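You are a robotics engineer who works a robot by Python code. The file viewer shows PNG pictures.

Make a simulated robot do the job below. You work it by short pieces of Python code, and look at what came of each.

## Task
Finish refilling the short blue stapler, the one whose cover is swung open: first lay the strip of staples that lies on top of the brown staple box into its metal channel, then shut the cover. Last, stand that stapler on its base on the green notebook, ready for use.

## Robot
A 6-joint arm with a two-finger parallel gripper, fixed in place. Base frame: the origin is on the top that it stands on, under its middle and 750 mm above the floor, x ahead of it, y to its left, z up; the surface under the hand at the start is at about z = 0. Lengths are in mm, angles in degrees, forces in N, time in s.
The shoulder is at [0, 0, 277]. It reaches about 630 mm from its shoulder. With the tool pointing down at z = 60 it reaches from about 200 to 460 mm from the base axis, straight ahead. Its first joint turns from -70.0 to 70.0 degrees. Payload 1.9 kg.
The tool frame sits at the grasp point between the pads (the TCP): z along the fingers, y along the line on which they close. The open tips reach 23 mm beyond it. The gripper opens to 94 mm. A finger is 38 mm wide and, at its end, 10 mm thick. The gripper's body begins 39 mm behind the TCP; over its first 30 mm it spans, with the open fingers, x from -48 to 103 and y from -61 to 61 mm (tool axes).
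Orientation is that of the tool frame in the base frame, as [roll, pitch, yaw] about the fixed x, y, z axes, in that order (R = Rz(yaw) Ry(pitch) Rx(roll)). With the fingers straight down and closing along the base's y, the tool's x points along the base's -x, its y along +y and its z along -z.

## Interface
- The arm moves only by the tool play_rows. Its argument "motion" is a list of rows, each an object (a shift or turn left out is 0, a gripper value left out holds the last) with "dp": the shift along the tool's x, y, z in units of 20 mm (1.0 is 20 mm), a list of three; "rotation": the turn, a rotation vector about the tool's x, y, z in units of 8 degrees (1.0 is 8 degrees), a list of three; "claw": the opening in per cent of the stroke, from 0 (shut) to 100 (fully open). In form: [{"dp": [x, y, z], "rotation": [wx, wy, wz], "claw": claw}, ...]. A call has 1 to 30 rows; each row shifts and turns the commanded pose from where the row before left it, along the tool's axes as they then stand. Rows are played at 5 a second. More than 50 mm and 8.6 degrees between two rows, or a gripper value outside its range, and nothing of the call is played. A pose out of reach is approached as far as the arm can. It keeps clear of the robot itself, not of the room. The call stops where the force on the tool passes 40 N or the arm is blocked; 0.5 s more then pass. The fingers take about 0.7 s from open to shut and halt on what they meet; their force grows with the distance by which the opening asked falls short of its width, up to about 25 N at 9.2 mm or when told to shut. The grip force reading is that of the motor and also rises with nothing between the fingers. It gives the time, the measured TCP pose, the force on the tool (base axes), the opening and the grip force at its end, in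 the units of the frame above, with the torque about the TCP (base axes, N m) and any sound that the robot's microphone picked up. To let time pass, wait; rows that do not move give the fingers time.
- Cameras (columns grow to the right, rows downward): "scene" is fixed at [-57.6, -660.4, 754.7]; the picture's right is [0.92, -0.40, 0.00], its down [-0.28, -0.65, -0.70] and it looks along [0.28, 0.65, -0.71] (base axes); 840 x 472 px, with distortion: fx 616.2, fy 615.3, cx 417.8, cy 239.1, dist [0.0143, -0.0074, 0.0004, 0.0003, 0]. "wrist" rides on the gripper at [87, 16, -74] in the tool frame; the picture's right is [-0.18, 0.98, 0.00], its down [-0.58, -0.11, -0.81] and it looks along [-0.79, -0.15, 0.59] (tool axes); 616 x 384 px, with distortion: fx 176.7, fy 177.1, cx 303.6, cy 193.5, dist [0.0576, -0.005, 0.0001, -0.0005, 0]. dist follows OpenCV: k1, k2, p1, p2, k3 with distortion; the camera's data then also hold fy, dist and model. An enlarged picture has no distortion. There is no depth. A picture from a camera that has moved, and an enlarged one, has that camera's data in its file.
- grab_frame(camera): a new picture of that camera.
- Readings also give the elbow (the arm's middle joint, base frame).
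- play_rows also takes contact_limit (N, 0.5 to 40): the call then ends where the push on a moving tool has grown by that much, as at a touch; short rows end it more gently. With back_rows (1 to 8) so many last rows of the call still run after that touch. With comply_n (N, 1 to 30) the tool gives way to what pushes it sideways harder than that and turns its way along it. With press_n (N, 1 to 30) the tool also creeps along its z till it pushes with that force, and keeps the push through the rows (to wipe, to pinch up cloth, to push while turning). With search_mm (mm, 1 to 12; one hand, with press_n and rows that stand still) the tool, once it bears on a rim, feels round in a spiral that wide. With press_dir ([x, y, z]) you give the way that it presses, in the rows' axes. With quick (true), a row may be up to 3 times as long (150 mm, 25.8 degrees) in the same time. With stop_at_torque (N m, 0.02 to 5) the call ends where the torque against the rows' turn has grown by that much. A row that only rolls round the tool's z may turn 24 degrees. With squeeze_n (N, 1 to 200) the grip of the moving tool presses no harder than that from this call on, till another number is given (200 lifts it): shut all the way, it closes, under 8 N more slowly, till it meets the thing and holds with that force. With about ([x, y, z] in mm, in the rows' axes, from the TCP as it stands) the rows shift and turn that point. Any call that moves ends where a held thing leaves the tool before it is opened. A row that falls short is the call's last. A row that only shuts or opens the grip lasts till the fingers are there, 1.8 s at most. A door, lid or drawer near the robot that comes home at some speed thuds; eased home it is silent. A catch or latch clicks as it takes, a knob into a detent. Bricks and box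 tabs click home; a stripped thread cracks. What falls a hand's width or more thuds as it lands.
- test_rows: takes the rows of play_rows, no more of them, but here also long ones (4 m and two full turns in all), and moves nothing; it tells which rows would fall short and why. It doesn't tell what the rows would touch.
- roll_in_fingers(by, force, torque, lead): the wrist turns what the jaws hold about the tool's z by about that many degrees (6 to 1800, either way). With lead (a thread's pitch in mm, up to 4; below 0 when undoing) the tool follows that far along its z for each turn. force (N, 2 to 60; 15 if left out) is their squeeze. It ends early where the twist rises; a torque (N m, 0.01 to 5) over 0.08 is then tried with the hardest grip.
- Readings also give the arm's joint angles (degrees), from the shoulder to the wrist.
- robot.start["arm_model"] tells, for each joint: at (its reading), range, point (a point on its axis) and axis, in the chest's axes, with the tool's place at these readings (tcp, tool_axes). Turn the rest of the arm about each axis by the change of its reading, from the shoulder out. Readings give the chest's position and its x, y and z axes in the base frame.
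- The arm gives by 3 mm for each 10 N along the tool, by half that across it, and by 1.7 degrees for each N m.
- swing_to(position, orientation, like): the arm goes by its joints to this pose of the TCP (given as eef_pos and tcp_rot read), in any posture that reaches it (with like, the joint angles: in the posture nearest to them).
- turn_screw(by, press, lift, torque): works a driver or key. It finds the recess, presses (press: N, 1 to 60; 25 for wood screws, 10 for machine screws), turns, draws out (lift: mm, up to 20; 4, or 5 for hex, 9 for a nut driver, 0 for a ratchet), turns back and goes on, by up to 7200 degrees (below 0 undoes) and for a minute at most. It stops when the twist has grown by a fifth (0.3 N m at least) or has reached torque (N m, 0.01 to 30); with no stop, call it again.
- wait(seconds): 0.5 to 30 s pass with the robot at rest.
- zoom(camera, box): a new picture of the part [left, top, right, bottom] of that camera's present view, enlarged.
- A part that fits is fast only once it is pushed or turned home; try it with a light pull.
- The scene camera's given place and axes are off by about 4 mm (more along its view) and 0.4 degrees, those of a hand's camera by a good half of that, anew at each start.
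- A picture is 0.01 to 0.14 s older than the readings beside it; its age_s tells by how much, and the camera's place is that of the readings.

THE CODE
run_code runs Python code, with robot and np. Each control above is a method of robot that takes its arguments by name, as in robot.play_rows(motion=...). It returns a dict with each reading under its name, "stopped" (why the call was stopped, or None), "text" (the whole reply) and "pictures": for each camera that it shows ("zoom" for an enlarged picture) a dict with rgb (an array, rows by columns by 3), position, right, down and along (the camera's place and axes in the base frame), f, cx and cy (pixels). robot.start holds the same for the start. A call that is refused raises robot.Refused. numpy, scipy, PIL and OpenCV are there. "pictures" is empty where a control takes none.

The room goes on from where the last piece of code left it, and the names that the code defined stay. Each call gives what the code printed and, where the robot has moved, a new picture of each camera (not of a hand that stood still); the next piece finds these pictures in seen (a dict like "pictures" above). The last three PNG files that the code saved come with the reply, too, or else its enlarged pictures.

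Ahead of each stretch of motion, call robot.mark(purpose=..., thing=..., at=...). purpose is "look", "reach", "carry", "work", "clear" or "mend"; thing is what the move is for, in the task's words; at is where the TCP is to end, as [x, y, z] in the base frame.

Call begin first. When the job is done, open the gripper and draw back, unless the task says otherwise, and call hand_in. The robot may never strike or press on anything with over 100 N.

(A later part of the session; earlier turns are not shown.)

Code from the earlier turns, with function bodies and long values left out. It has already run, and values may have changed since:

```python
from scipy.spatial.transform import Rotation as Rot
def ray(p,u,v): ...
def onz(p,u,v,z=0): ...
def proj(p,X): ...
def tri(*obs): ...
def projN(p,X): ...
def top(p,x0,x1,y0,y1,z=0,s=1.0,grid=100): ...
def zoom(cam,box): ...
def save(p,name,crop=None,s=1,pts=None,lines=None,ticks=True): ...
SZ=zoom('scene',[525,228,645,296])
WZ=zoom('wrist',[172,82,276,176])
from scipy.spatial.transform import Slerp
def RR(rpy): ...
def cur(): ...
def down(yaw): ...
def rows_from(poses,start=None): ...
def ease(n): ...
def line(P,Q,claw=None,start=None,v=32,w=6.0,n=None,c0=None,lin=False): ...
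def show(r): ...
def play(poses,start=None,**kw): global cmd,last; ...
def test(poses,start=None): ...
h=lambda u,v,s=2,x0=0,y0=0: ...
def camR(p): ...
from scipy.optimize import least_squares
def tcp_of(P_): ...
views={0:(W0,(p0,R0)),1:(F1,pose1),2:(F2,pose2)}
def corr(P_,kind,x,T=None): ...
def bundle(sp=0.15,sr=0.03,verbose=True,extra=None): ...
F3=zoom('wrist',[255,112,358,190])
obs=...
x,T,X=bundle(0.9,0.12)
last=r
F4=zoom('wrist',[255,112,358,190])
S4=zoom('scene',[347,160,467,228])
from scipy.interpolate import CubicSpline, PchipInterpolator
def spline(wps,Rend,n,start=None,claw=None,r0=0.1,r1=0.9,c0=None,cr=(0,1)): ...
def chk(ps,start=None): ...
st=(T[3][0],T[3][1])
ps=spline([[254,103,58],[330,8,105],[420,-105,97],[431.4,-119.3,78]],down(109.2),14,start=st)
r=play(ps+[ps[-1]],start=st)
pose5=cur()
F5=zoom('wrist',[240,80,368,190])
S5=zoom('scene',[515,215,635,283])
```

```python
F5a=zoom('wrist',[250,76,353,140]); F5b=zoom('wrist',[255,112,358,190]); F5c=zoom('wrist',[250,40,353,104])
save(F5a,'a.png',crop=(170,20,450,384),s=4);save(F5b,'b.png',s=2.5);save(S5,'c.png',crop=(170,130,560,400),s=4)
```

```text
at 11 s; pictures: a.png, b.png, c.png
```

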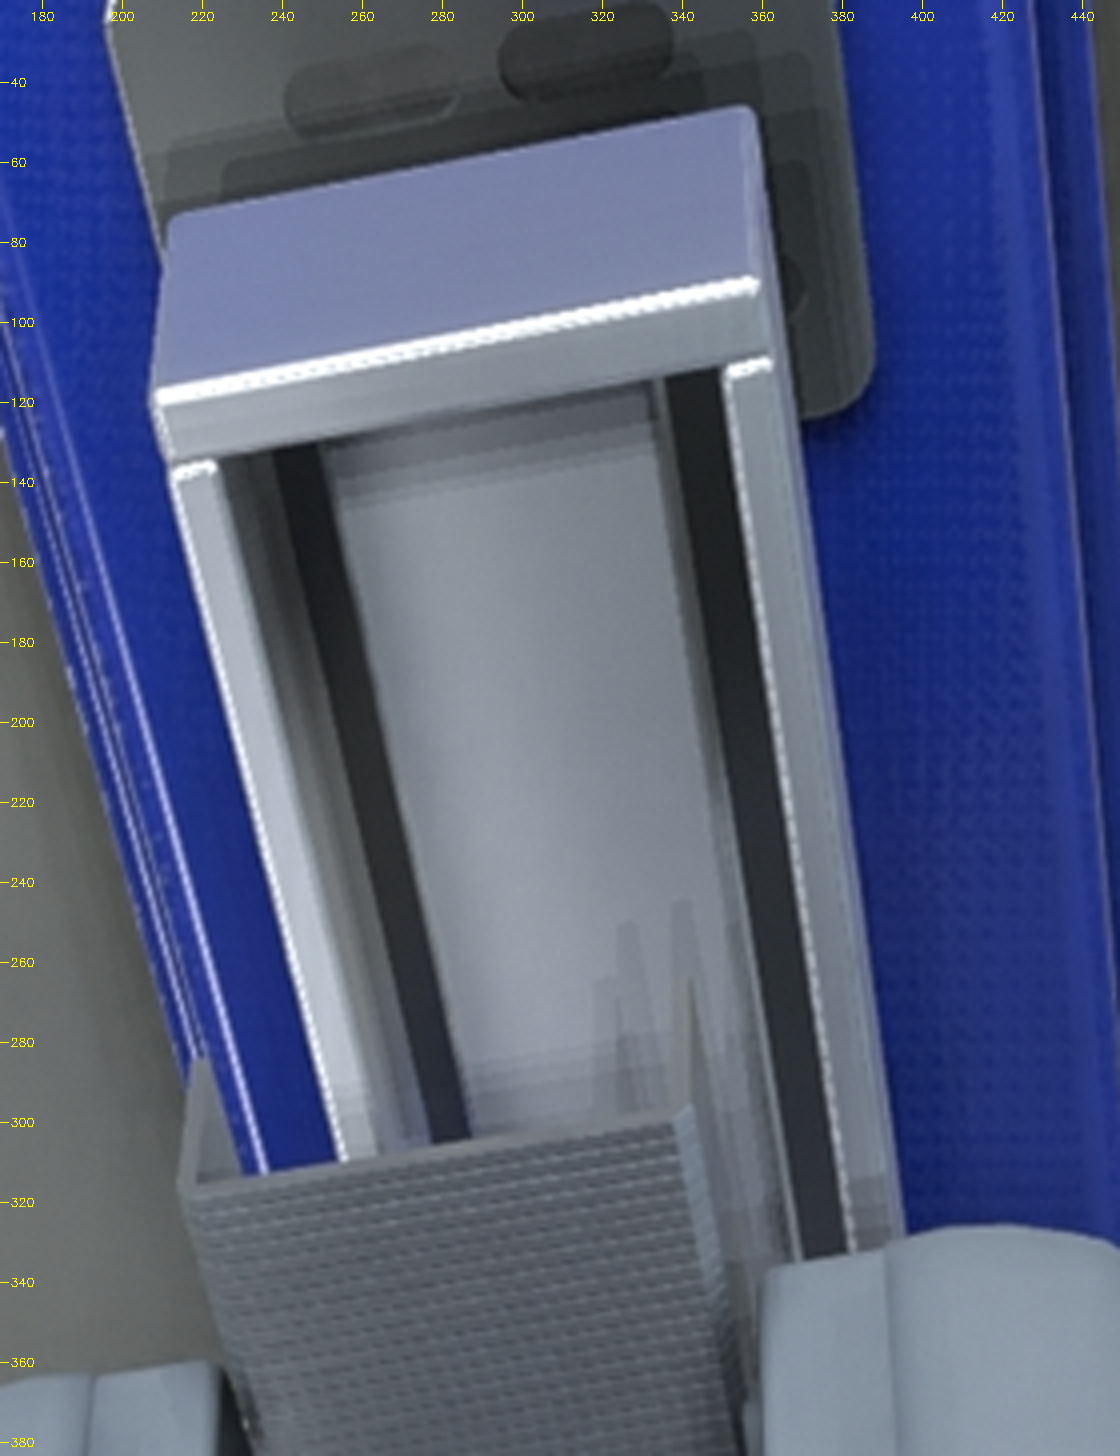

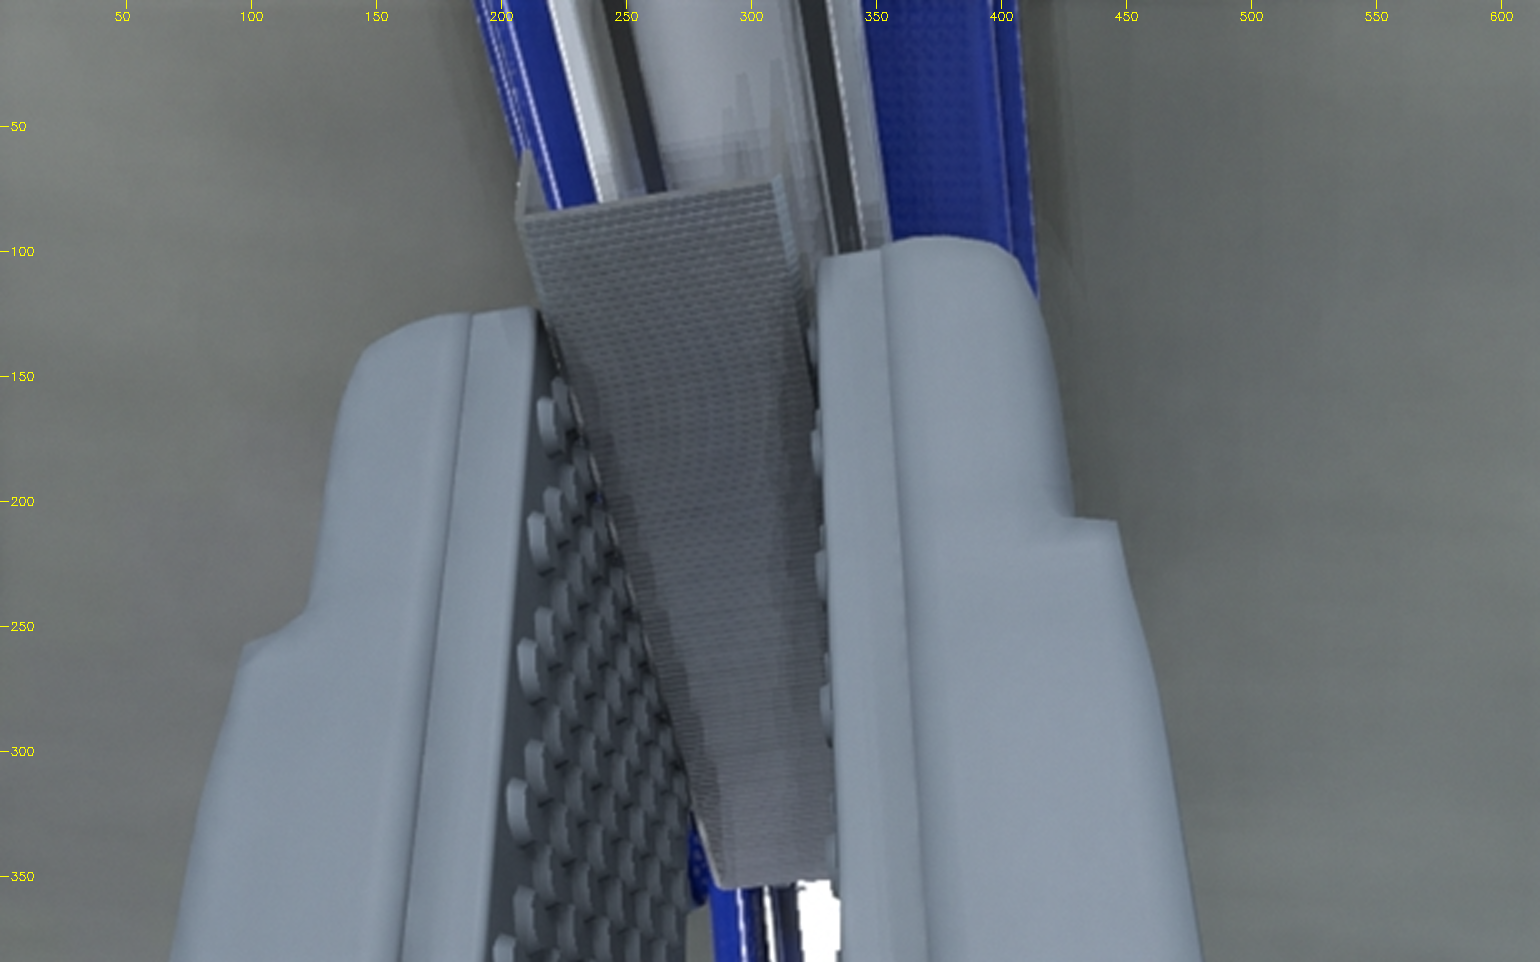

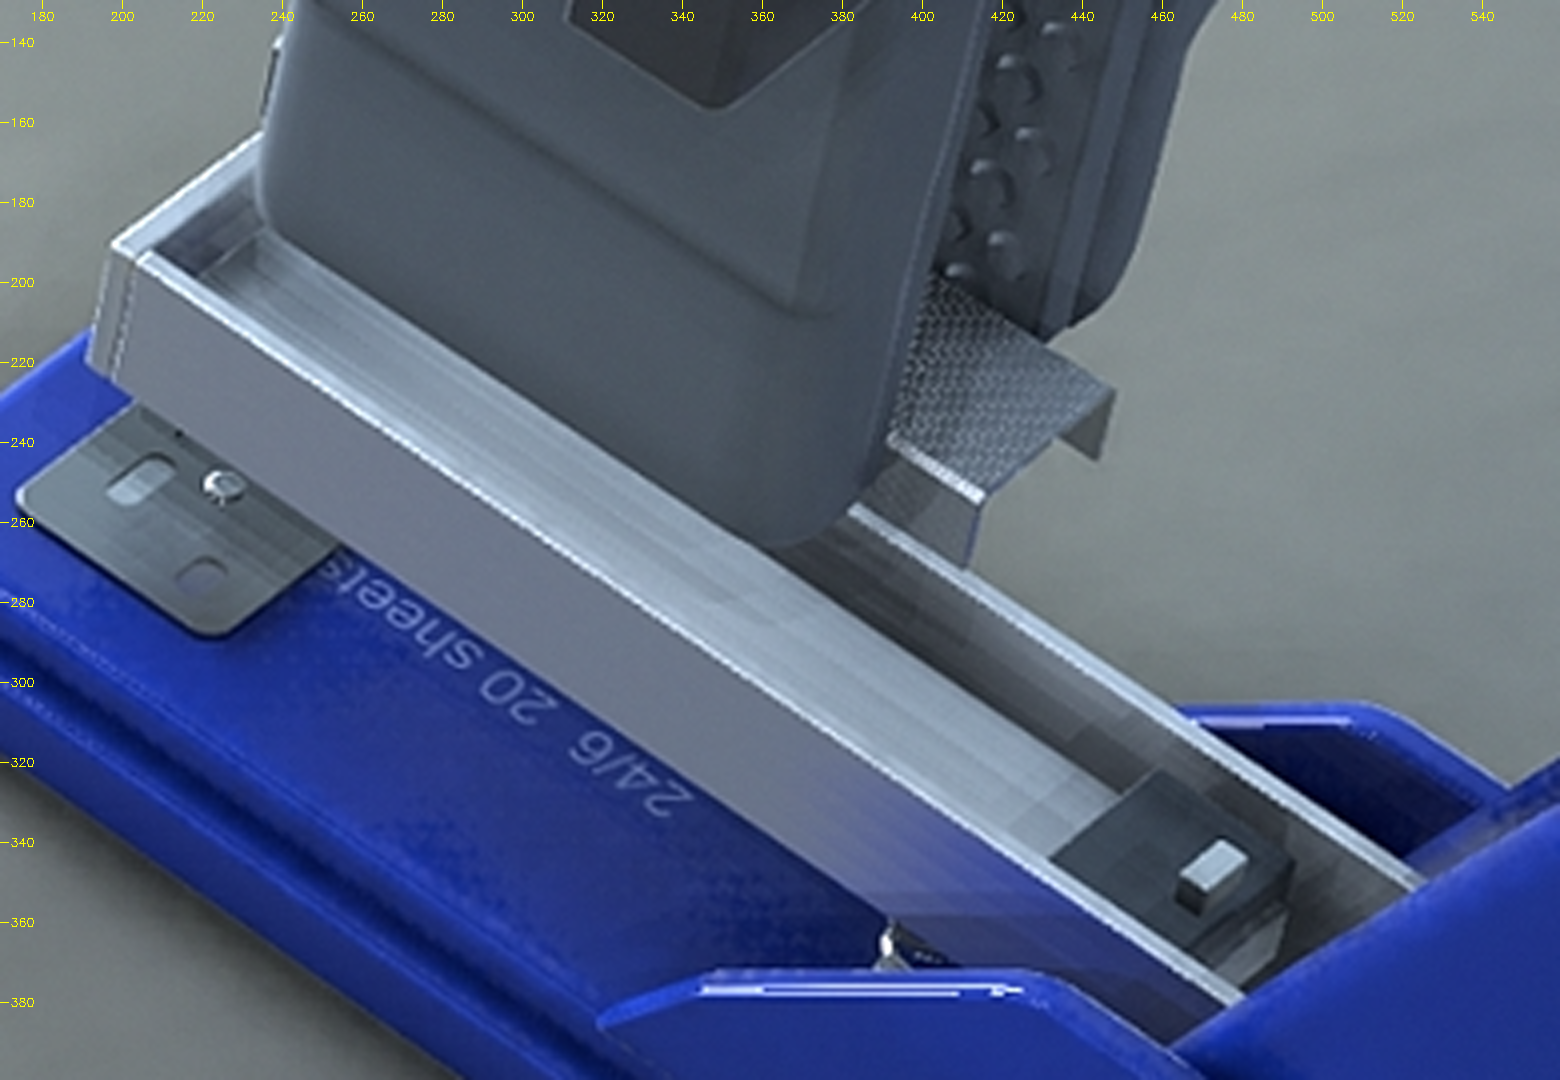

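```python
def bundle(sp=0.9,sr=0.12,verbose=True,extra=None,init={}):
    names=sorted({o[3] for o in obs if isinstance(o[3],str)}|set(init));vi=sorted(views)
    X0=[]
    for n in names:
        oo=[(o[2],o[4],o[5]) for o in obs if o[3]==n]
        X0.append(np.array(init[n],float) if n in init else tri(*oo)[0] if len(oo)>1 else onz(*oo[0],0))
    base={v:tcp_of(views[v][0]) for v in vi}
    def unpack(x):
        T={v:(base[v][0]+base[v][1].apply(x[15:18])+x[21+6*i:24+6*i],Rot.from_rotvec(np.radians(x[24+6*i:27+6*i]))*base[v][1]*Rot.from_rotvec(np.radians(x[18:21]))) for i,v in enumerate(vi)}
        return T,dict(zip(names,x[21+6*len(vi):].reshape(-1,3)))
    def res(x,det=False):
        T,X=unpack(x);r=[];cache={}
        def cam(kind,v,P_):
            if id(P_) not in cache: cache[id(P_)]=corr(P_,kind,x,T.get(v))
            return cache[id(P_)]
        for kind,v,P_,n,u,w,sg in obs:
            Q=X[n] if isinstance(n,str) else T[v][0]+T[v][1].apply([n[1]*(19+x[12]),n[2]*(n[3]/2+0.8+x[13]),23+x[14]])
            e=proj(cam(kind,v,P_),Q)-(u,w);r+=list(e/sg)
            if det and np.abs(e).max()>1.5: print(kind,v,n,e)
        r+=list(x[:3]/4)+list(x[3:6]/0.4)+list(x[6:9]/2)+list(x[9:12]/0.25)+list(x[12:15]/[.5,.4,.5])+list(x[15:18]/2)+list(x[18:21]/.3)
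        for i,v in enumerate(vi):
            r+=list(x[21+6*i:24+6*i]/sp)+list(x[24+6*i:27+6*i]/sr)
            r+=list((T[v][0]-views[v][1][0])/0.9)+list(np.degrees((T[v][1]*views[v][1][1].inv()).as_rotvec())/0.15)
        for i in range(4):
            r.append(X[f'sb{i}'][2]/0.3); r+=list((X[f'sb{i}']-X[f'st{i}'])[:2]/0.15); r.append((X[f'st{i}'][2]-X[f'st{(i+1)%4}'][2])/0.1)
        if extra: r+=extra(X,T,cam,det)
        return np.array(r)
    s=least_squares(res,np.r_[np.zeros(21+6*len(vi)),np.ravel(X0)],loss='soft_l1',f_scale=2,max_nfev=30)
    T,X=unpack(s.x)
    if verbose:
        print('cost',s.cost,'scene',s.x[:6],'wrist',s.x[6:12],'fing',s.x[12:15],'off',s.x[15:21]);res(s.x,True)
        for i,v in enumerate(vi): print(v,T[v][0],T[v][1].as_euler('xyz',degrees=True),'read',views[v][1][0],'d',s.x[21+6*i:27+6*i])
    return s.x,T,X
views[5]=(F5a,pose5)
ha=lambda u,v:h(u,v,4,170,20); hs=lambda u,v:h(u,v,4,170,130); hb=lambda u,v:h(u,v,2.5)
def chR(X): return Rot.from_euler('ZYX',X['chA'],degrees=True)   # x: toward hinge, y: toward +x side, z up
def chP(X,s,t,n): return X['chO']+chR(X).apply([s,t,n])
# point obs on channel: (kind,view,pic,(s, tside, tkind, n), uv)
chpts=[('w',5,F5a,lambda X:chP(X,0,-X['chD'][0],0),ha(150,393)),('w',5,F5a,lambda X:chP(X,0,X['chD'][0],0),ha(765,276)),
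 ('w',5,F5a,lambda X:chP(X,0,-X['chD'][0],-X['chD'][2]),ha(167,214)),('w',5,F5a,lambda X:chP(X,0,X['chD'][0],-X['chD'][2]),ha(754,101)),
 ('w',5,F5a,lambda X:chP(X,X['chE'][0],-X['chD'][1],0),ha(216,460)),('w',5,F5a,lambda X:chP(X,X['chE'][0],X['chD'][1],0),ha(722,367)),
 ('s',None,S5,lambda X:chP(X,0,-X['chD'][0],0),hs(110,243)),('s',None,S5,lambda X:chP(X,0,-X['chD'][0],-X['chD'][2]),hs(85,362)),
 ('s',None,SZ,lambda X:chP(X,0,X['chD'][0],0),h(343,134)),('s',None,SZ,lambda X:chP(X,X['chE'][0],X['chD'][1],0),h(349,149)),
 ('w',0,WZ,lambda X:chP(X,0,-X['chD'][0],0),h(839,205)),('w',0,WZ,lambda X:chP(X,0,X['chD'][0],0),h(896,267))]
L=lambda ts,k,n:(lambda X:(chP(X,0,ts*X['chD'][k],-n*X['chD'][2]),chP(X,70,ts*X['chD'][k],-n*X['chD'][2])))
chlines=[('w',5,F5a,L(-1,0,0),[ha(171,478),ha(337,1160)]),('w',5,F5a,L(-1,1,0),[ha(380,1155)]),('w',5,F5a,L(1,1,0),[ha(846,1252)]),('w',5,F5a,L(1,0,1),[ha(800,420),ha(908,1232)]),
 ('s',None,S5,L(-1,0,0),[hs(140,264),hs(1238,1009)]),('s',None,S5,L(-1,0,1),[hs(105,378),hs(890,915)]),('s',None,S5,L(1,0,0),[hs(965,568),hs(1425,880)]),
 ('w',0,WZ,L(1,0,0),[h(600,442)]),('w',0,WZ,L(-1,0,0),[h(548,392)])]
def stP(X,T,v,a,b,c): return T[v][0]+T[v][1].apply(X['hO']+Rot.from_euler('xyz',X['hA'],degrees=True).apply([a*25.15,b*6.33,c*X['chE'][1]]))
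stpts=[('w',5,F5b,(1,-1,0),hb(515,218)),('w',5,F5b,(1,1,0),hb(783,172)),('w',5,F5b,(1,-1,1),hb(523,150)),('w',5,F5b,(1,1,1),hb(780,110)),('w',5,F5b,(-1,-1,0),hb(719,890)),
 ('s',5,S5,(-1,-1,0),hs(984,497)),('s',5,S5,(-1,1,0),hs(1116,390)),('s',5,S5,(-1,-1,1),hs(966,567)),('s',5,S5,(-1,1,1),hs(1100,461)),
 ('s',3,S4,(-1,-1,0),h(666,783,3,250,130)),('s',3,S4,(-1,1,0),h(763,711,3,250,130)),('s',3,S4,(-1,-1,1),h(666,829,3,250,130))]
obs[:]=[o for o in obs if o[3] not in('frontTopA','frontTopB','frontBotA')]
def extra(X,T,cam,det):
    r=[]
    for kind,v,P_,f,uv in chpts:
        e=proj(cam(kind,v,P_),f(X))-uv;r+=list(e/1.0)
        if det and np.abs(e).max()>1: print('chpt',kind,v,np.array(uv),e)
    for kind,v,P_,f,uvs in chlines:
        a,b=[proj(cam(kind,v,P_),q) for q in f(X)];d=(b-a)/np.linalg.norm(b-a)
        for uv in uvs:
            e=d[0]*(uv[1]-a[1])-d[1]*(uv[0]-a[0]);r.append(e/0.6)
            if det and abs(e)>0.8: print('chl',kind,v,np.array(uv),e)
    for kind,v,P_,abc,uv in stpts:
        e=proj(cam(kind,v,P_),stP(X,T,v,*abc))-uv;r+=list(e/0.8)
        if det and np.abs(e).max()>1: print('st',kind,v,abc,e)
    r+=[X['chA'][2]/0.1,X['hO'][1]/0.2,X['hA'][0]/0.5,X['hA'][2]/0.1,X['hA'][1]/0.5,X['chE'][2],(X['chE'][1]-5.7)/0.3]
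    return r
init=dict(chO=[420.2,-87.2,32.8],chA=[-70.8,2,0],chD=[8.1,7,10.3],chE=[2,5.7,0],hO=[0,0,20.3],hA=[0,0,0])
import time;t0=time.time()
x,T,X=bundle(extra=extra,init=init);print(time.time()-t0)
for k in init: print(k,X[k])
def report(v):
    for a in(1,-1):
        q=chR(X).inv().apply(stP(X,T,v,a,0,1)-X['chO']);print('strip leg end in channel frame',a,q)
    for k in('pushA','pushB','nub','pin'): print(k,chR(X).inv().apply(X[k]-X['chO']))
report(5)
```

```text
cost 39.10720462499313 scene [-0.07  1.63  1.27  0.15 -0.08 -0.14] wrist [-2.99 -0.62  2.5   0.05  0.04  0.02] fing [-0.2   0.04 -0.18] off [-0.4   0.21 -0.2   0.   -0.05  0.01]
w 0 pushA [0.14 2.12]
chpt w 0 [419.25 102.25] [ 0.72 -1.31]
chl w 5 [264.62 308.38] 0.8931251844428303
chl w 5 [381.12 332.62] 0.9772415447198313
chl w 5 [396.62 327.62] -1.100060279774489
chl w 0 [299.75 220.75] 1.3142916818873402
chl w 0 [273.75 195.75] -1.985014787083827
st w 5 (1, 1, 1) [ 0.15 -1.48]
st s 5 (-1, 1, 1) [ 0.55 -1.06]
st s 3 (-1, -1, 1) [-1.03  0.4 ]
0 [360.51   6.4  251.8 ] [179.9    0.12 179.96] read [360.6   6.4 251.9] d [-0.16 -0.49  0.73 -0.   -0.01 -0.  ]
1 [258.17  86.34 242.8 ] [-179.89    0.39  113.39] read [257.8  86.6 241.9] d [ 0.45  0.99 -0.46 -0.    0.01  0.03]
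2 [251.74 106.88  57.68] [179.7   -0.11 113.4 ] read [252.5 106.4  57.5] d [-0.92  0.46  0.24  0.04 -0.01 -0.04]
3 [251.76 105.06  26.  ] [-179.58   -0.23  113.02] read [251.7 105.4  25.9] d [ 0.41 -0.43  0.2   0.01 -0.02  0.03]
5 [ 429.31 -119.41   77.12] [179.7    0.14 109.47] read [ 429.3 -120.    78.1] d [ 0.51 -1.13 -0.67 -0.05  0.01 -0.02]
15.676918983459473
chO [420.12 -87.18  33.92]
chA [-71.51  -0.35   0.01]
chD [ 8.08  6.71 10.19]
chE [ 1.98  5.49 -0.  ]
hO [ 0.25  0.08 20.26]
hA [ 0.11 -0.2   0.03]
strip leg end in channel frame 1 [ 8.26 -1.71 17.25]
strip leg end in channel frame -1 [58.56 -0.87 17.25]
pushA [66.61 -4.18 -3.  ]
pushB [66.42  6.36 -3.13]
nub [74.29  0.25 -0.54]
pin [ 82.15 -16.62  -6.13]
at 11 s; pictures: none, as the robot has not moved
```

```python
from scipy.ndimage import map_coordinates, gaussian_filter
def edge(P_,a,b,w=3,sign=0,ch=None,n=40):
    im=P_['rgb'].astype(float);im=im.mean(2) if ch is None else im@np.array(ch,float)
    im=gaussian_filter(im,0.6);a=np.array(a);b=np.array(b);d=(b-a)/np.linalg.norm(b-a);nn=np.array([d[1],-d[0]])
    off=np.arange(-w,w+.01,0.1);out=[];ts=np.linspace(0,1,n)
    for t in ts:
        pr=0
        for k in(-1.5,-0.5,0.5,1.5):
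            q=(a+(b-a)*t+k*d)[None]+off[:,None]*nn;pr=pr+map_coordinates(im,[q[:,1],q[:,0]],order=3,prefilter=False,mode='nearest')
        g=np.gradient(pr);g=np.abs(g) if sign==0 else g*sign;out.append(off[np.argmax(g)])
    out=np.array(out);m=np.ones(n,bool)
    for _ in range(3):
        c_=np.polyfit(ts[m],out[m],1);e=out-np.polyval(c_,ts);m=np.abs(e)<max(0.25,2*e[m].std())
    return a+nn*c_[1],b+nn*(c_[0]+c_[1]),e[m].std(),m.sum()
def az(Pc,a,b,z):
    A,B=onz(Pc,*a,z),onz(Pc,*b,z);return np.degrees(np.arctan2(*(B-A)[1::-1])),A,B
C5=corr(F5a,'w',x,T[5]);zt=X['chO'][2]
for nm,a,b,sg,z_,ch in [('Lout',ha(176,500),ha(333,1140),1,zt,[1,1,0]),('Lin',ha(225,490),ha(355,1050),-1,zt,None),('Rin',ha(727,410),ha(842,1230),1,zt,None),('Rbot',ha(803,440),ha(905,1210),-1,zt-10,[1,1,0]),('railL',ha(327,470),ha(465,1115),1,zt-3.5,None),('railR',ha(668,400),ha(800,1240),-1,zt-3.5,None),('slotL',ha(277,470),ha(428,1120),-1,zt-9,None)]:
    A,B,s_,m_=edge(F5a,a,b,2.5,sg,ch);y_,A3,B3=az(C5,A,B,z_);print(nm,round(y_,2),round(s_,2),m_,chR(X).inv().apply(A3-X['chO']),chR(X).inv().apply(B3-X['chO']))
for nm,Pc,a,b,z_ in [('held L',corr(F4,'w',x,T[3]),hb(521,235),hb(716,880),5.6),('free L',corr(F3,'w',x,T[3]),hb(555,235),hb(745,870),5.6)]:
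    A,B,s_,m_=edge(Pc,a,b,2.5,0);print(nm,az(Pc,A,B,z_)[0],s_,m_)
print('held by corners',az(corr(F5b,'w',x,T[5]),hb(515,218),hb(719,890),T[5][0][2]-20.26)[0])
CS=corr(S5,'s',x);CZ=corr(SZ,'s',x)
for nm,Pc,a,b,z_,ch in [('S near bot',CS,hs(340,545),hs(880,908),zt-10,[1,1,0]),('S far top',CZ,h(365,149),h(780,432),zt,None),('S base',CZ,h(160,424),h(730,823),1,[0,-1,1])]:
    A,B,s_,m_=edge(Pc,a,b,3,0,ch);print(nm,az(Pc,A,B,z_)[0],s_,m_)
Cc=corr(F5c,'w',x,T[5])
save(F5c,'a.png',s=2)
ln=[]
for ts in(-1,1):
    for k in(0,1): ln.append([proj(CS,q) for q in L(ts,k,0)(X)])
save(S5,'c.png',crop=(170,130,560,400),s=4,lines=ln)
C0=corr(WZ,'w',x,T[0]);ln=[]
for ts in(-1,1):
    for k in(0,1): ln.append([proj(C0,q) for q in L(ts,k,0)(X)])
save(WZ,'b.png',crop=(240,20,500,250),s=4,lines=ln)
```

```text
Lout -71.4 0.05 40 [ 2.85 -8.14 -0.02] [22.15 -8.1  -0.13]
Lin -71.66 0.13 32 [ 2.81 -6.7  -0.02] [19.34 -6.74 -0.12]
Rin -71.41 0.05 40 [ 3.04  6.6  -0.02] [27.87  6.64 -0.17]
Rbot -71.35 0.03 40 [  8.91   8.08 -10.06] [ 34.33   8.16 -10.21]
railL -71.47 0.11 36 [ 4.4  -4.48 -3.53] [24.23 -4.46 -3.65]
railR -71.3 0.05 40 [ 4.15  4.93 -3.53] [30.4   5.03 -3.69]
slotL -71.33 0.07 39 [ 6.72 -6.66 -9.04] [27.7  -6.59 -9.17]
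held L -67.00751914572756 1.4401095043833954 40
free L -66.70237060559994 0.052572651419709814 40
held by corners -70.68331077094713
S near bot -71.27163463172482 0.04306530012721271 40
S far top -73.12675785549919 1.0362578135575236 37
S base -71.27207919556652 0.05086701382708452 40
at 11 s; pictures: a.png, c.png, b.png
```

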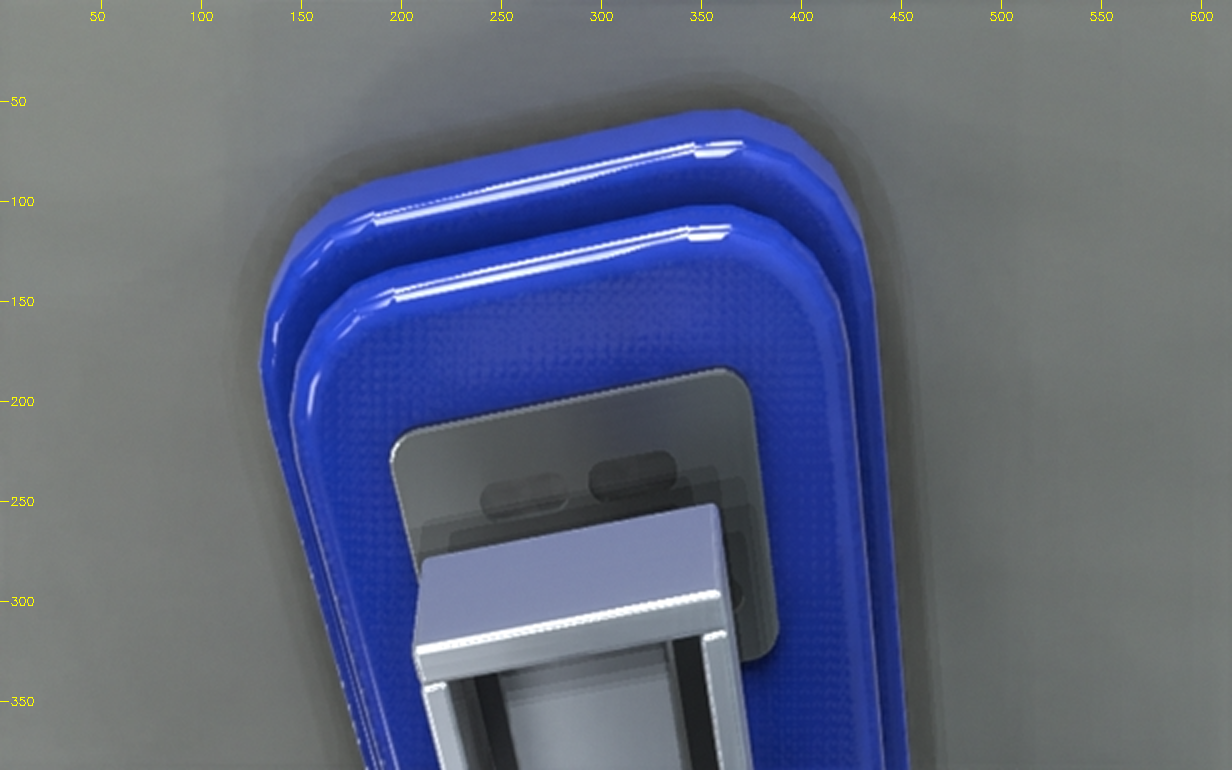

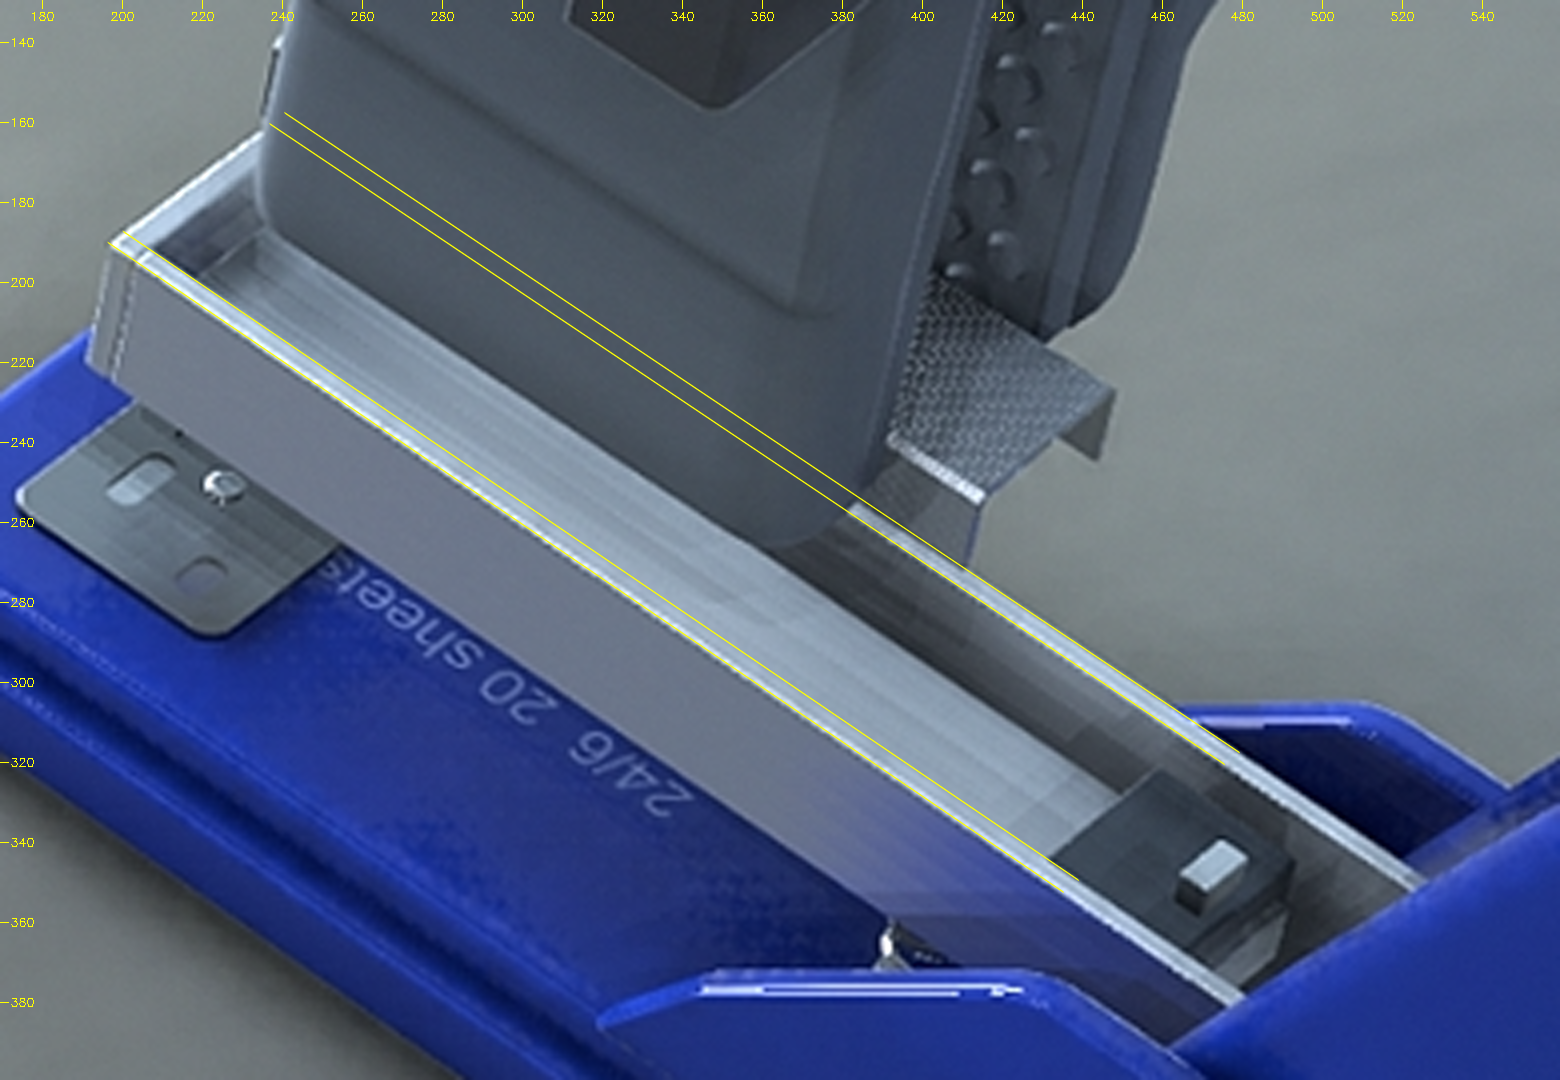

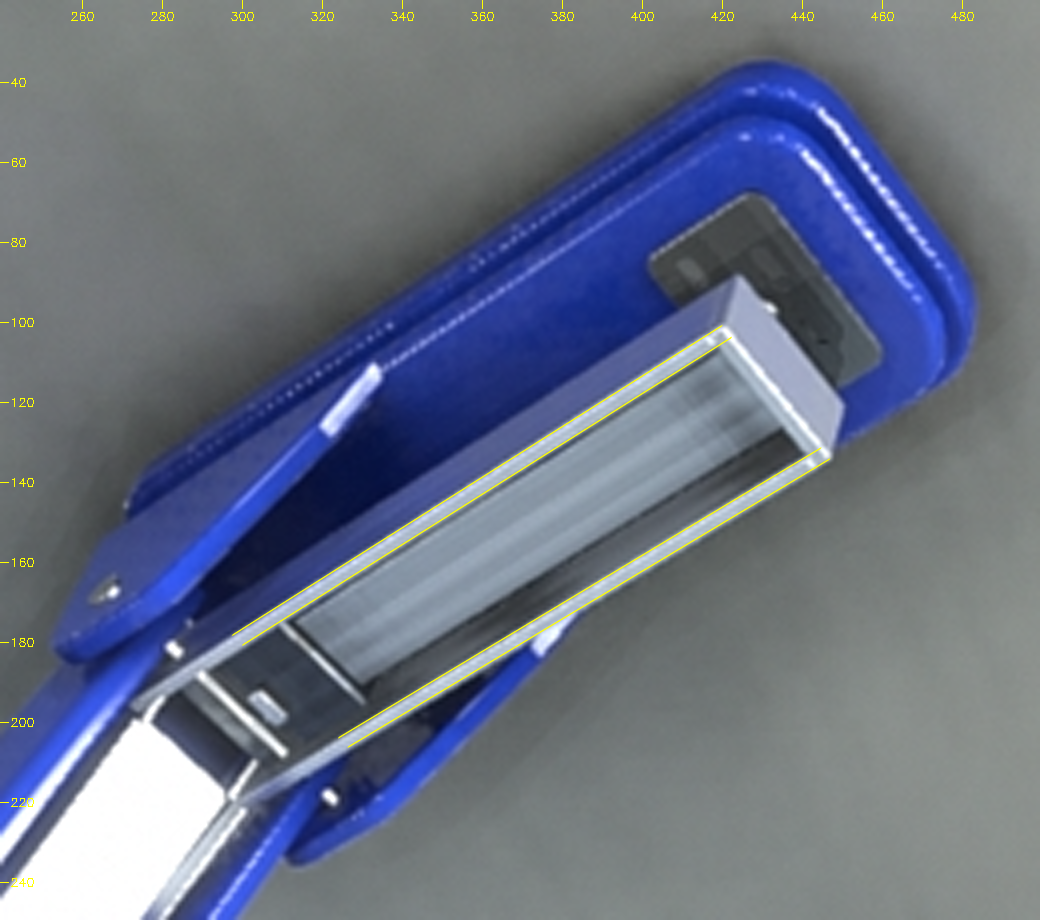

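```python
X['chA']=np.array([-71.35,0,0.]);X['chO']=X['chO']+[0,0,0.05]
CH=dict(chO=X['chO'].copy(),chA=X['chA'].copy())
Rt=down(109.47-0.75)
leg=np.array([0.25,0.08,20.26+5.5])
tgt=chP(CH,33.8,0,2.2)-Rt.apply(leg);print(tgt)
st=T[5]
robot.mark(purpose='carry',thing='strip of staples',at=list(map(float,tgt)))
ps=line(tgt,Rt,start=st,n=4)
r=play(ps+[ps[-1]],start=st)
pose6=cur()
F6=zoom('wrist',[250,96,353,160]); F6b=zoom('wrist',[255,112,358,190]); S6=zoom('scene',[515,215,635,283])
save(F6,'a.png',crop=(170,20,450,300),s=4);save(S6,'c.png',crop=(170,130,560,400),s=4)
print(tcp_of(F6)[0],tcp_of(F6)[1].as_euler('xyz',degrees=True))
```

```text
[ 430.93 -119.47   61.93]
{'stopped': None, 'clock': 12.6, 'eef_pos': [432.8, -119.3, 64.0], 'tcp_rot': [-179.8, -0.3, 108.5], 'force': [0.5, 0.1, 0.3], 'torque': [0.01, -0.03, 0.01], 'gripper_width': 12.6, 'grip_force': 8.9, 'joint angles': [15.5, 79.5, 0.0, 37.4, -20.7, 74.7, 35.0]}
["joints allow a turn about the tool's z of: [130.0, -200.0]"]
[ 432.99 -119.2    63.03] [-179.93   -0.32  108.62]
at 13 s; pictures: scene, wrist, a.png, c.png
```

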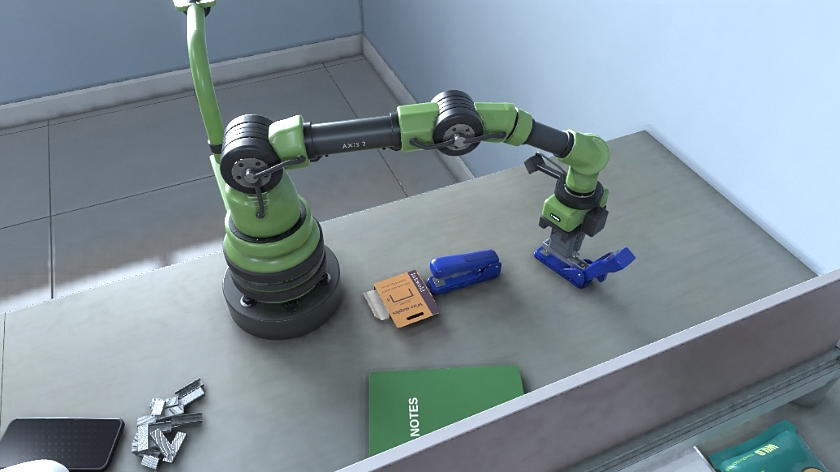

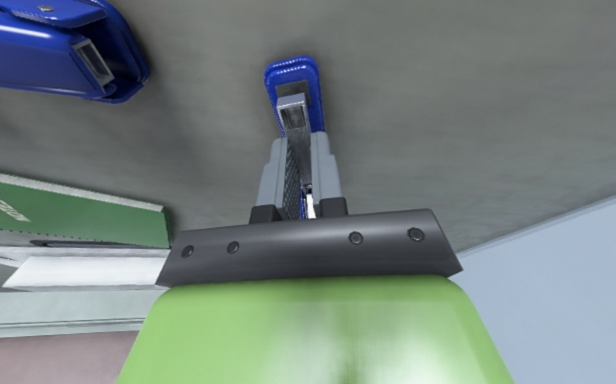

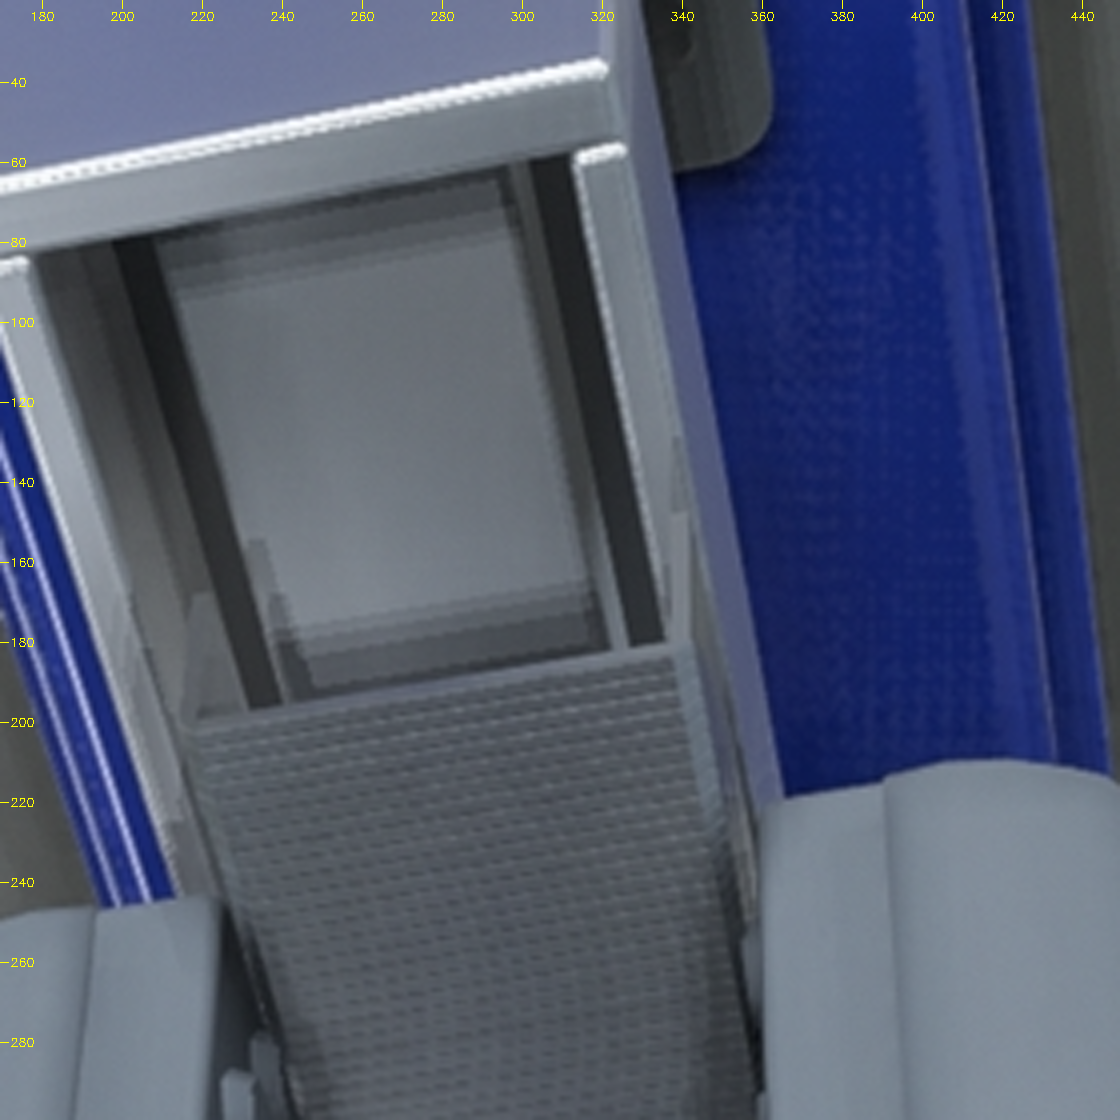

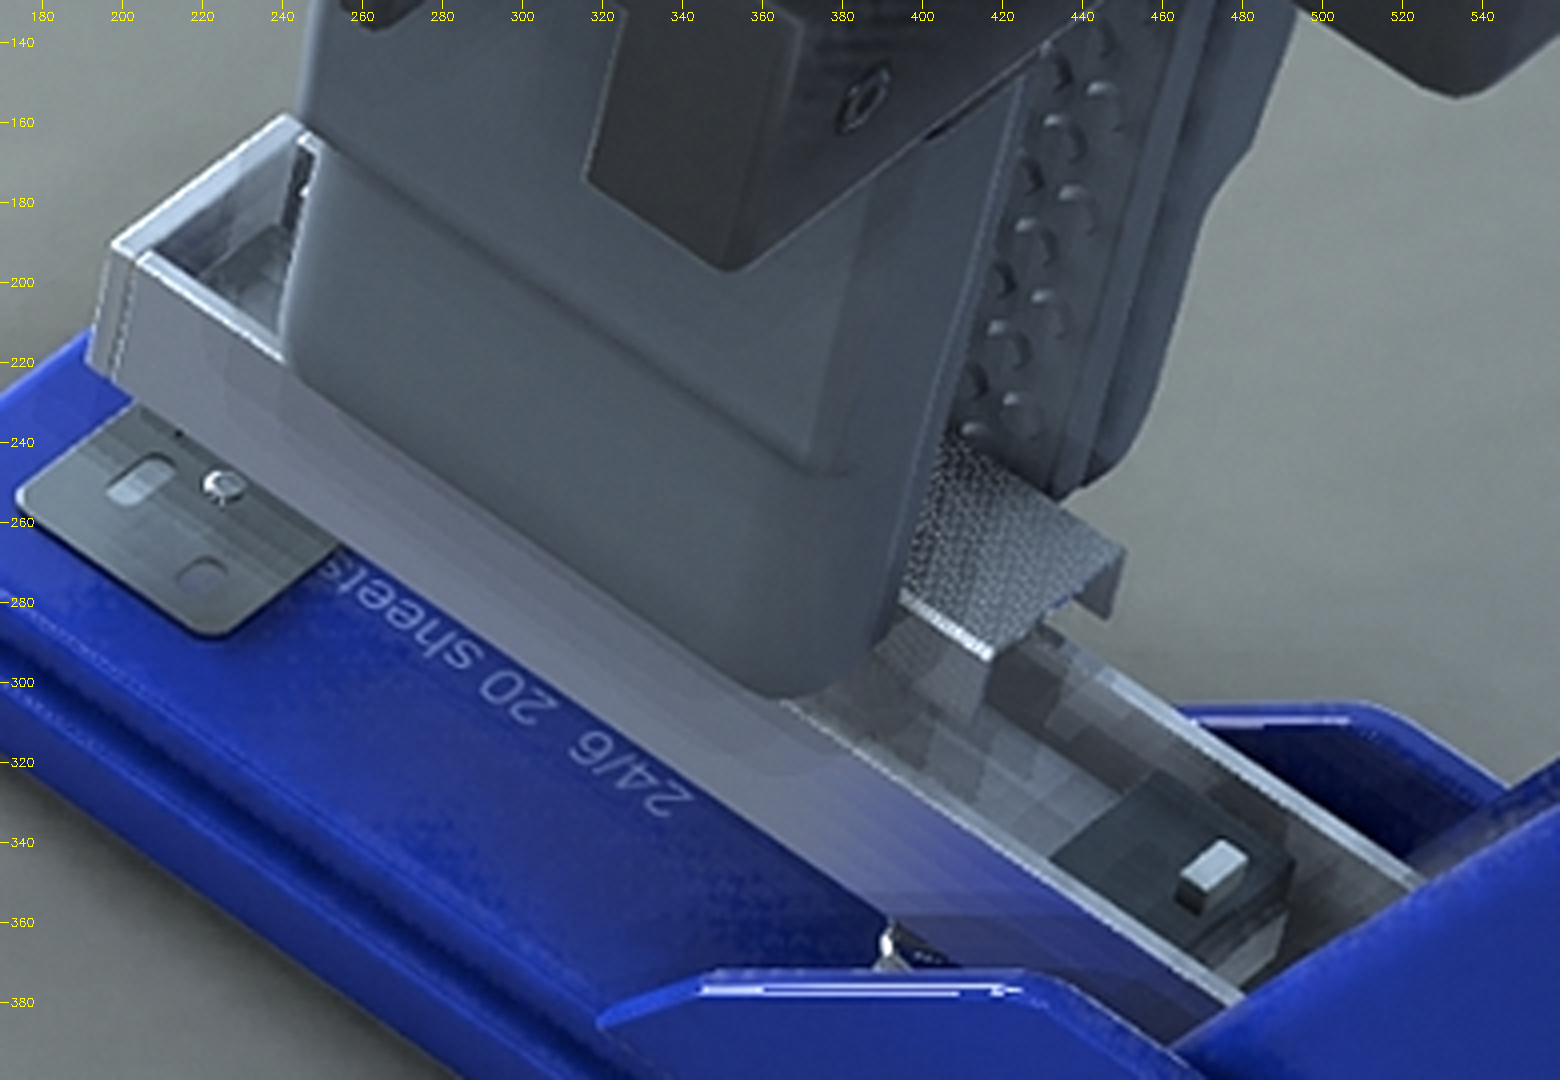

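```python
XC={k:v.copy() for k,v in X.items()}; xc=x.copy()
def solve_pose(F,wp,wl,Sx,sp,read):
    # wp: [(fn,uv)], wl: [(linefn,[uv])], sp: [(abc,uv)]
    b=tcp_of(F);p_=(b[0]+read[0])/2;R_=Slerp([0,1],Rot.concatenate([b[1],read[1]]))(0.5)
    CS=corr(Sx,'s',xc)
    def res(y):
        TT=(p_+y[:3],Rot.from_rotvec(np.radians(y[3:]))*R_);C=corr(F,'w',xc,TT);r=list(y[:3]/2)+list(y[3:]/0.1)
        for f,uv in wp: r+=list((proj(C,f(XC))-uv)/1.0)
        for f,uvs in wl:
            a,b=[proj(C,q) for q in f(XC)];d=(b-a)/np.linalg.norm(b-a)
            for uv in uvs: r.append((d[0]*(uv[1]-a[1])-d[1]*(uv[0]-a[0]))/0.4)
        for abc,uv in sp: r+=list((proj(CS,stP(XC,{0:TT},0,*abc))-uv)/0.8)
        return np.array(r)
    s=least_squares(res,np.zeros(6));y=s.x;TT=(p_+y[:3],Rot.from_rotvec(np.radians(y[3:]))*R_)
    print('res',res(y));print(TT[0],TT[1].as_euler('xyz',degrees=True))
    for a in(1,-1): print('leg end',a,chR(XC).inv().apply(stP(XC,{0:TT},0,a,0,1)-XC['chO']))
    return TT
def autolines(F,TT,specs,w=4):
    C=corr(F,'w',xc,TT);out=[];ln=[]
    for ts,k,n,s0,s1,sg,ch,off in specs:
        t=ts*XC['chD'][k]+off;z_=-n*XC['chD'][2]
        a,b=proj(C,chP(XC,s0,t,z_)),proj(C,chP(XC,s1,t,z_));A,B,s_,m_=edge(F,a,b,w,sg,ch,n=20);print(ts,k,n,A-a,B-b,round(s_,2),m_)
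        out.append(((lambda t,z_:(lambda X:(chP(X,0,t,z_),chP(X,70,t,z_))))(t,z_),[A,B]));ln.append((A,B))
    return out,ln
wp=[(lambda X:chP(X,0,X['chD'][0],0),ha(612,58)),(lambda X:chP(X,X['chE'][0],-X['chD'][1],0),ha(27,248)),(lambda X:chP(X,X['chE'][0],X['chD'][1],0),ha(570,152))]
sp=[((-1,-1,0),hs(993,655)),((-1,1,0),hs(1128,549)),((-1,1,1),hs(1110,619))]
T6=solve_pose(F6,wp,[],S6,sp,pose6)
wl,ln=autolines(F6,T6,[(-1,0,0,3,16,1,[1,1,0],-0.05),(1,1,0,3,10,1,None,-0.1),(1,0,1,10,22,-1,[1,1,0],0)])
T6=solve_pose(F6,wp,wl,S6,sp,pose6)
save(F6,'a.png',crop=(130,0,450,300),s=4,lines=ln)
```

```text
res [ 0.14 -0.27 -0.14 -0.23  0.19  0.64 -0.38 -0.36  0.12  0.58 -0.23 -0.56
 -0.96  0.79 -0.08  0.32 -0.15 -0.97]
[ 433.17 -119.78   63.24] [-179.84   -0.3   108.62]
leg end 1 [9.54 1.97 3.57]
leg end -1 [59.84  1.92  3.49]
-1 0 0 [ 0.47 -0.15] [ 0.39 -0.12] 0.04 20
1 1 0 [ 0.75 -0.15] [ 0.78 -0.15] 0.07 20
1 0 1 [ 0.44 -0.08] [ 0.66 -0.12] 0.04 20
res [ 0.11 -0.28 -0.14 -0.43  0.14  0.61  0.2  -0.52  0.65  0.44  0.34 -0.72
  0.12  0.26 -0.46 -0.58  0.22 -0.41 -1.13  0.94 -0.24  0.46 -0.3  -0.82]
[ 433.12 -119.8    63.25] [-179.84   -0.27  108.62]
leg end 1 [9.55 1.91 3.56]
leg end -1 [59.85  1.86  3.5 ]
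at 13 s; pictures: a.png
```

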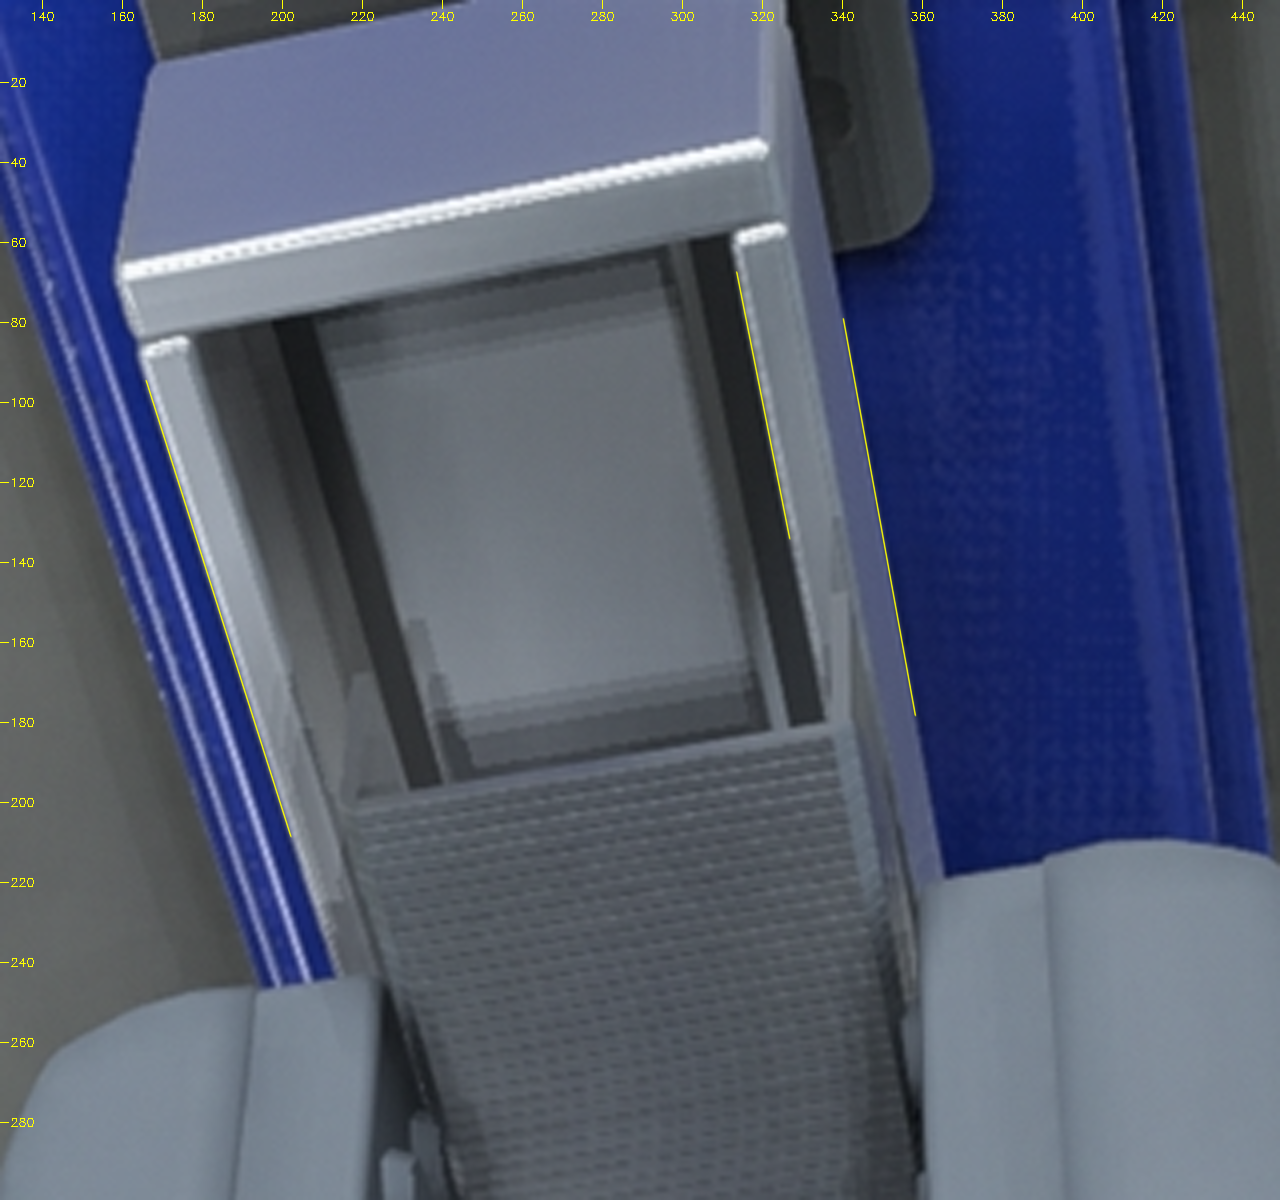

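```python
def nudge(TT,ds,dt,dn,n=2,**kw):
    d=chR(XC).apply([ds,dt,dn]);ps=line(TT[0]+d,TT[1],start=TT,n=n,lin=True)
    return play(ps+[ps[-1]],start=TT,**kw)
robot.mark(purpose='carry',thing='strip of staples',at=[431.3,-120.4,61.2])
r=nudge(T6,0,-1.8,-2.0)
pose7=cur()
F7=zoom('wrist',[250,96,353,160]); S7=zoom('scene',[515,215,635,283])
save(F7,'a.png',crop=(130,0,450,300),s=4);save(S7,'c.png',crop=(170,130,560,400),s=4)
print(tcp_of(F7)[0],tcp_of(F7)[1].as_euler('xyz',degrees=True))
```

```text
{'stopped': None, 'clock': 13.4, 'eef_pos': [430.7, -118.0, 60.4], 'tcp_rot': [-179.8, -0.2, 108.5], 'force': [0.2, -0.2, -0.7], 'torque': [0.02, -0.01, 0.0], 'gripper_width': 12.6, 'grip_force': 8.8, 'joint angles': [15.5, 79.0, 0.0, 39.2, -20.1, 72.9, 35.6]}
["joints allow a turn about the tool's z of: [130.0, -200.0]"]
[ 430.01 -118.1    60.12] [-179.88   -0.34  108.61]
at 13 s; pictures: scene, wrist, a.png, c.png
```

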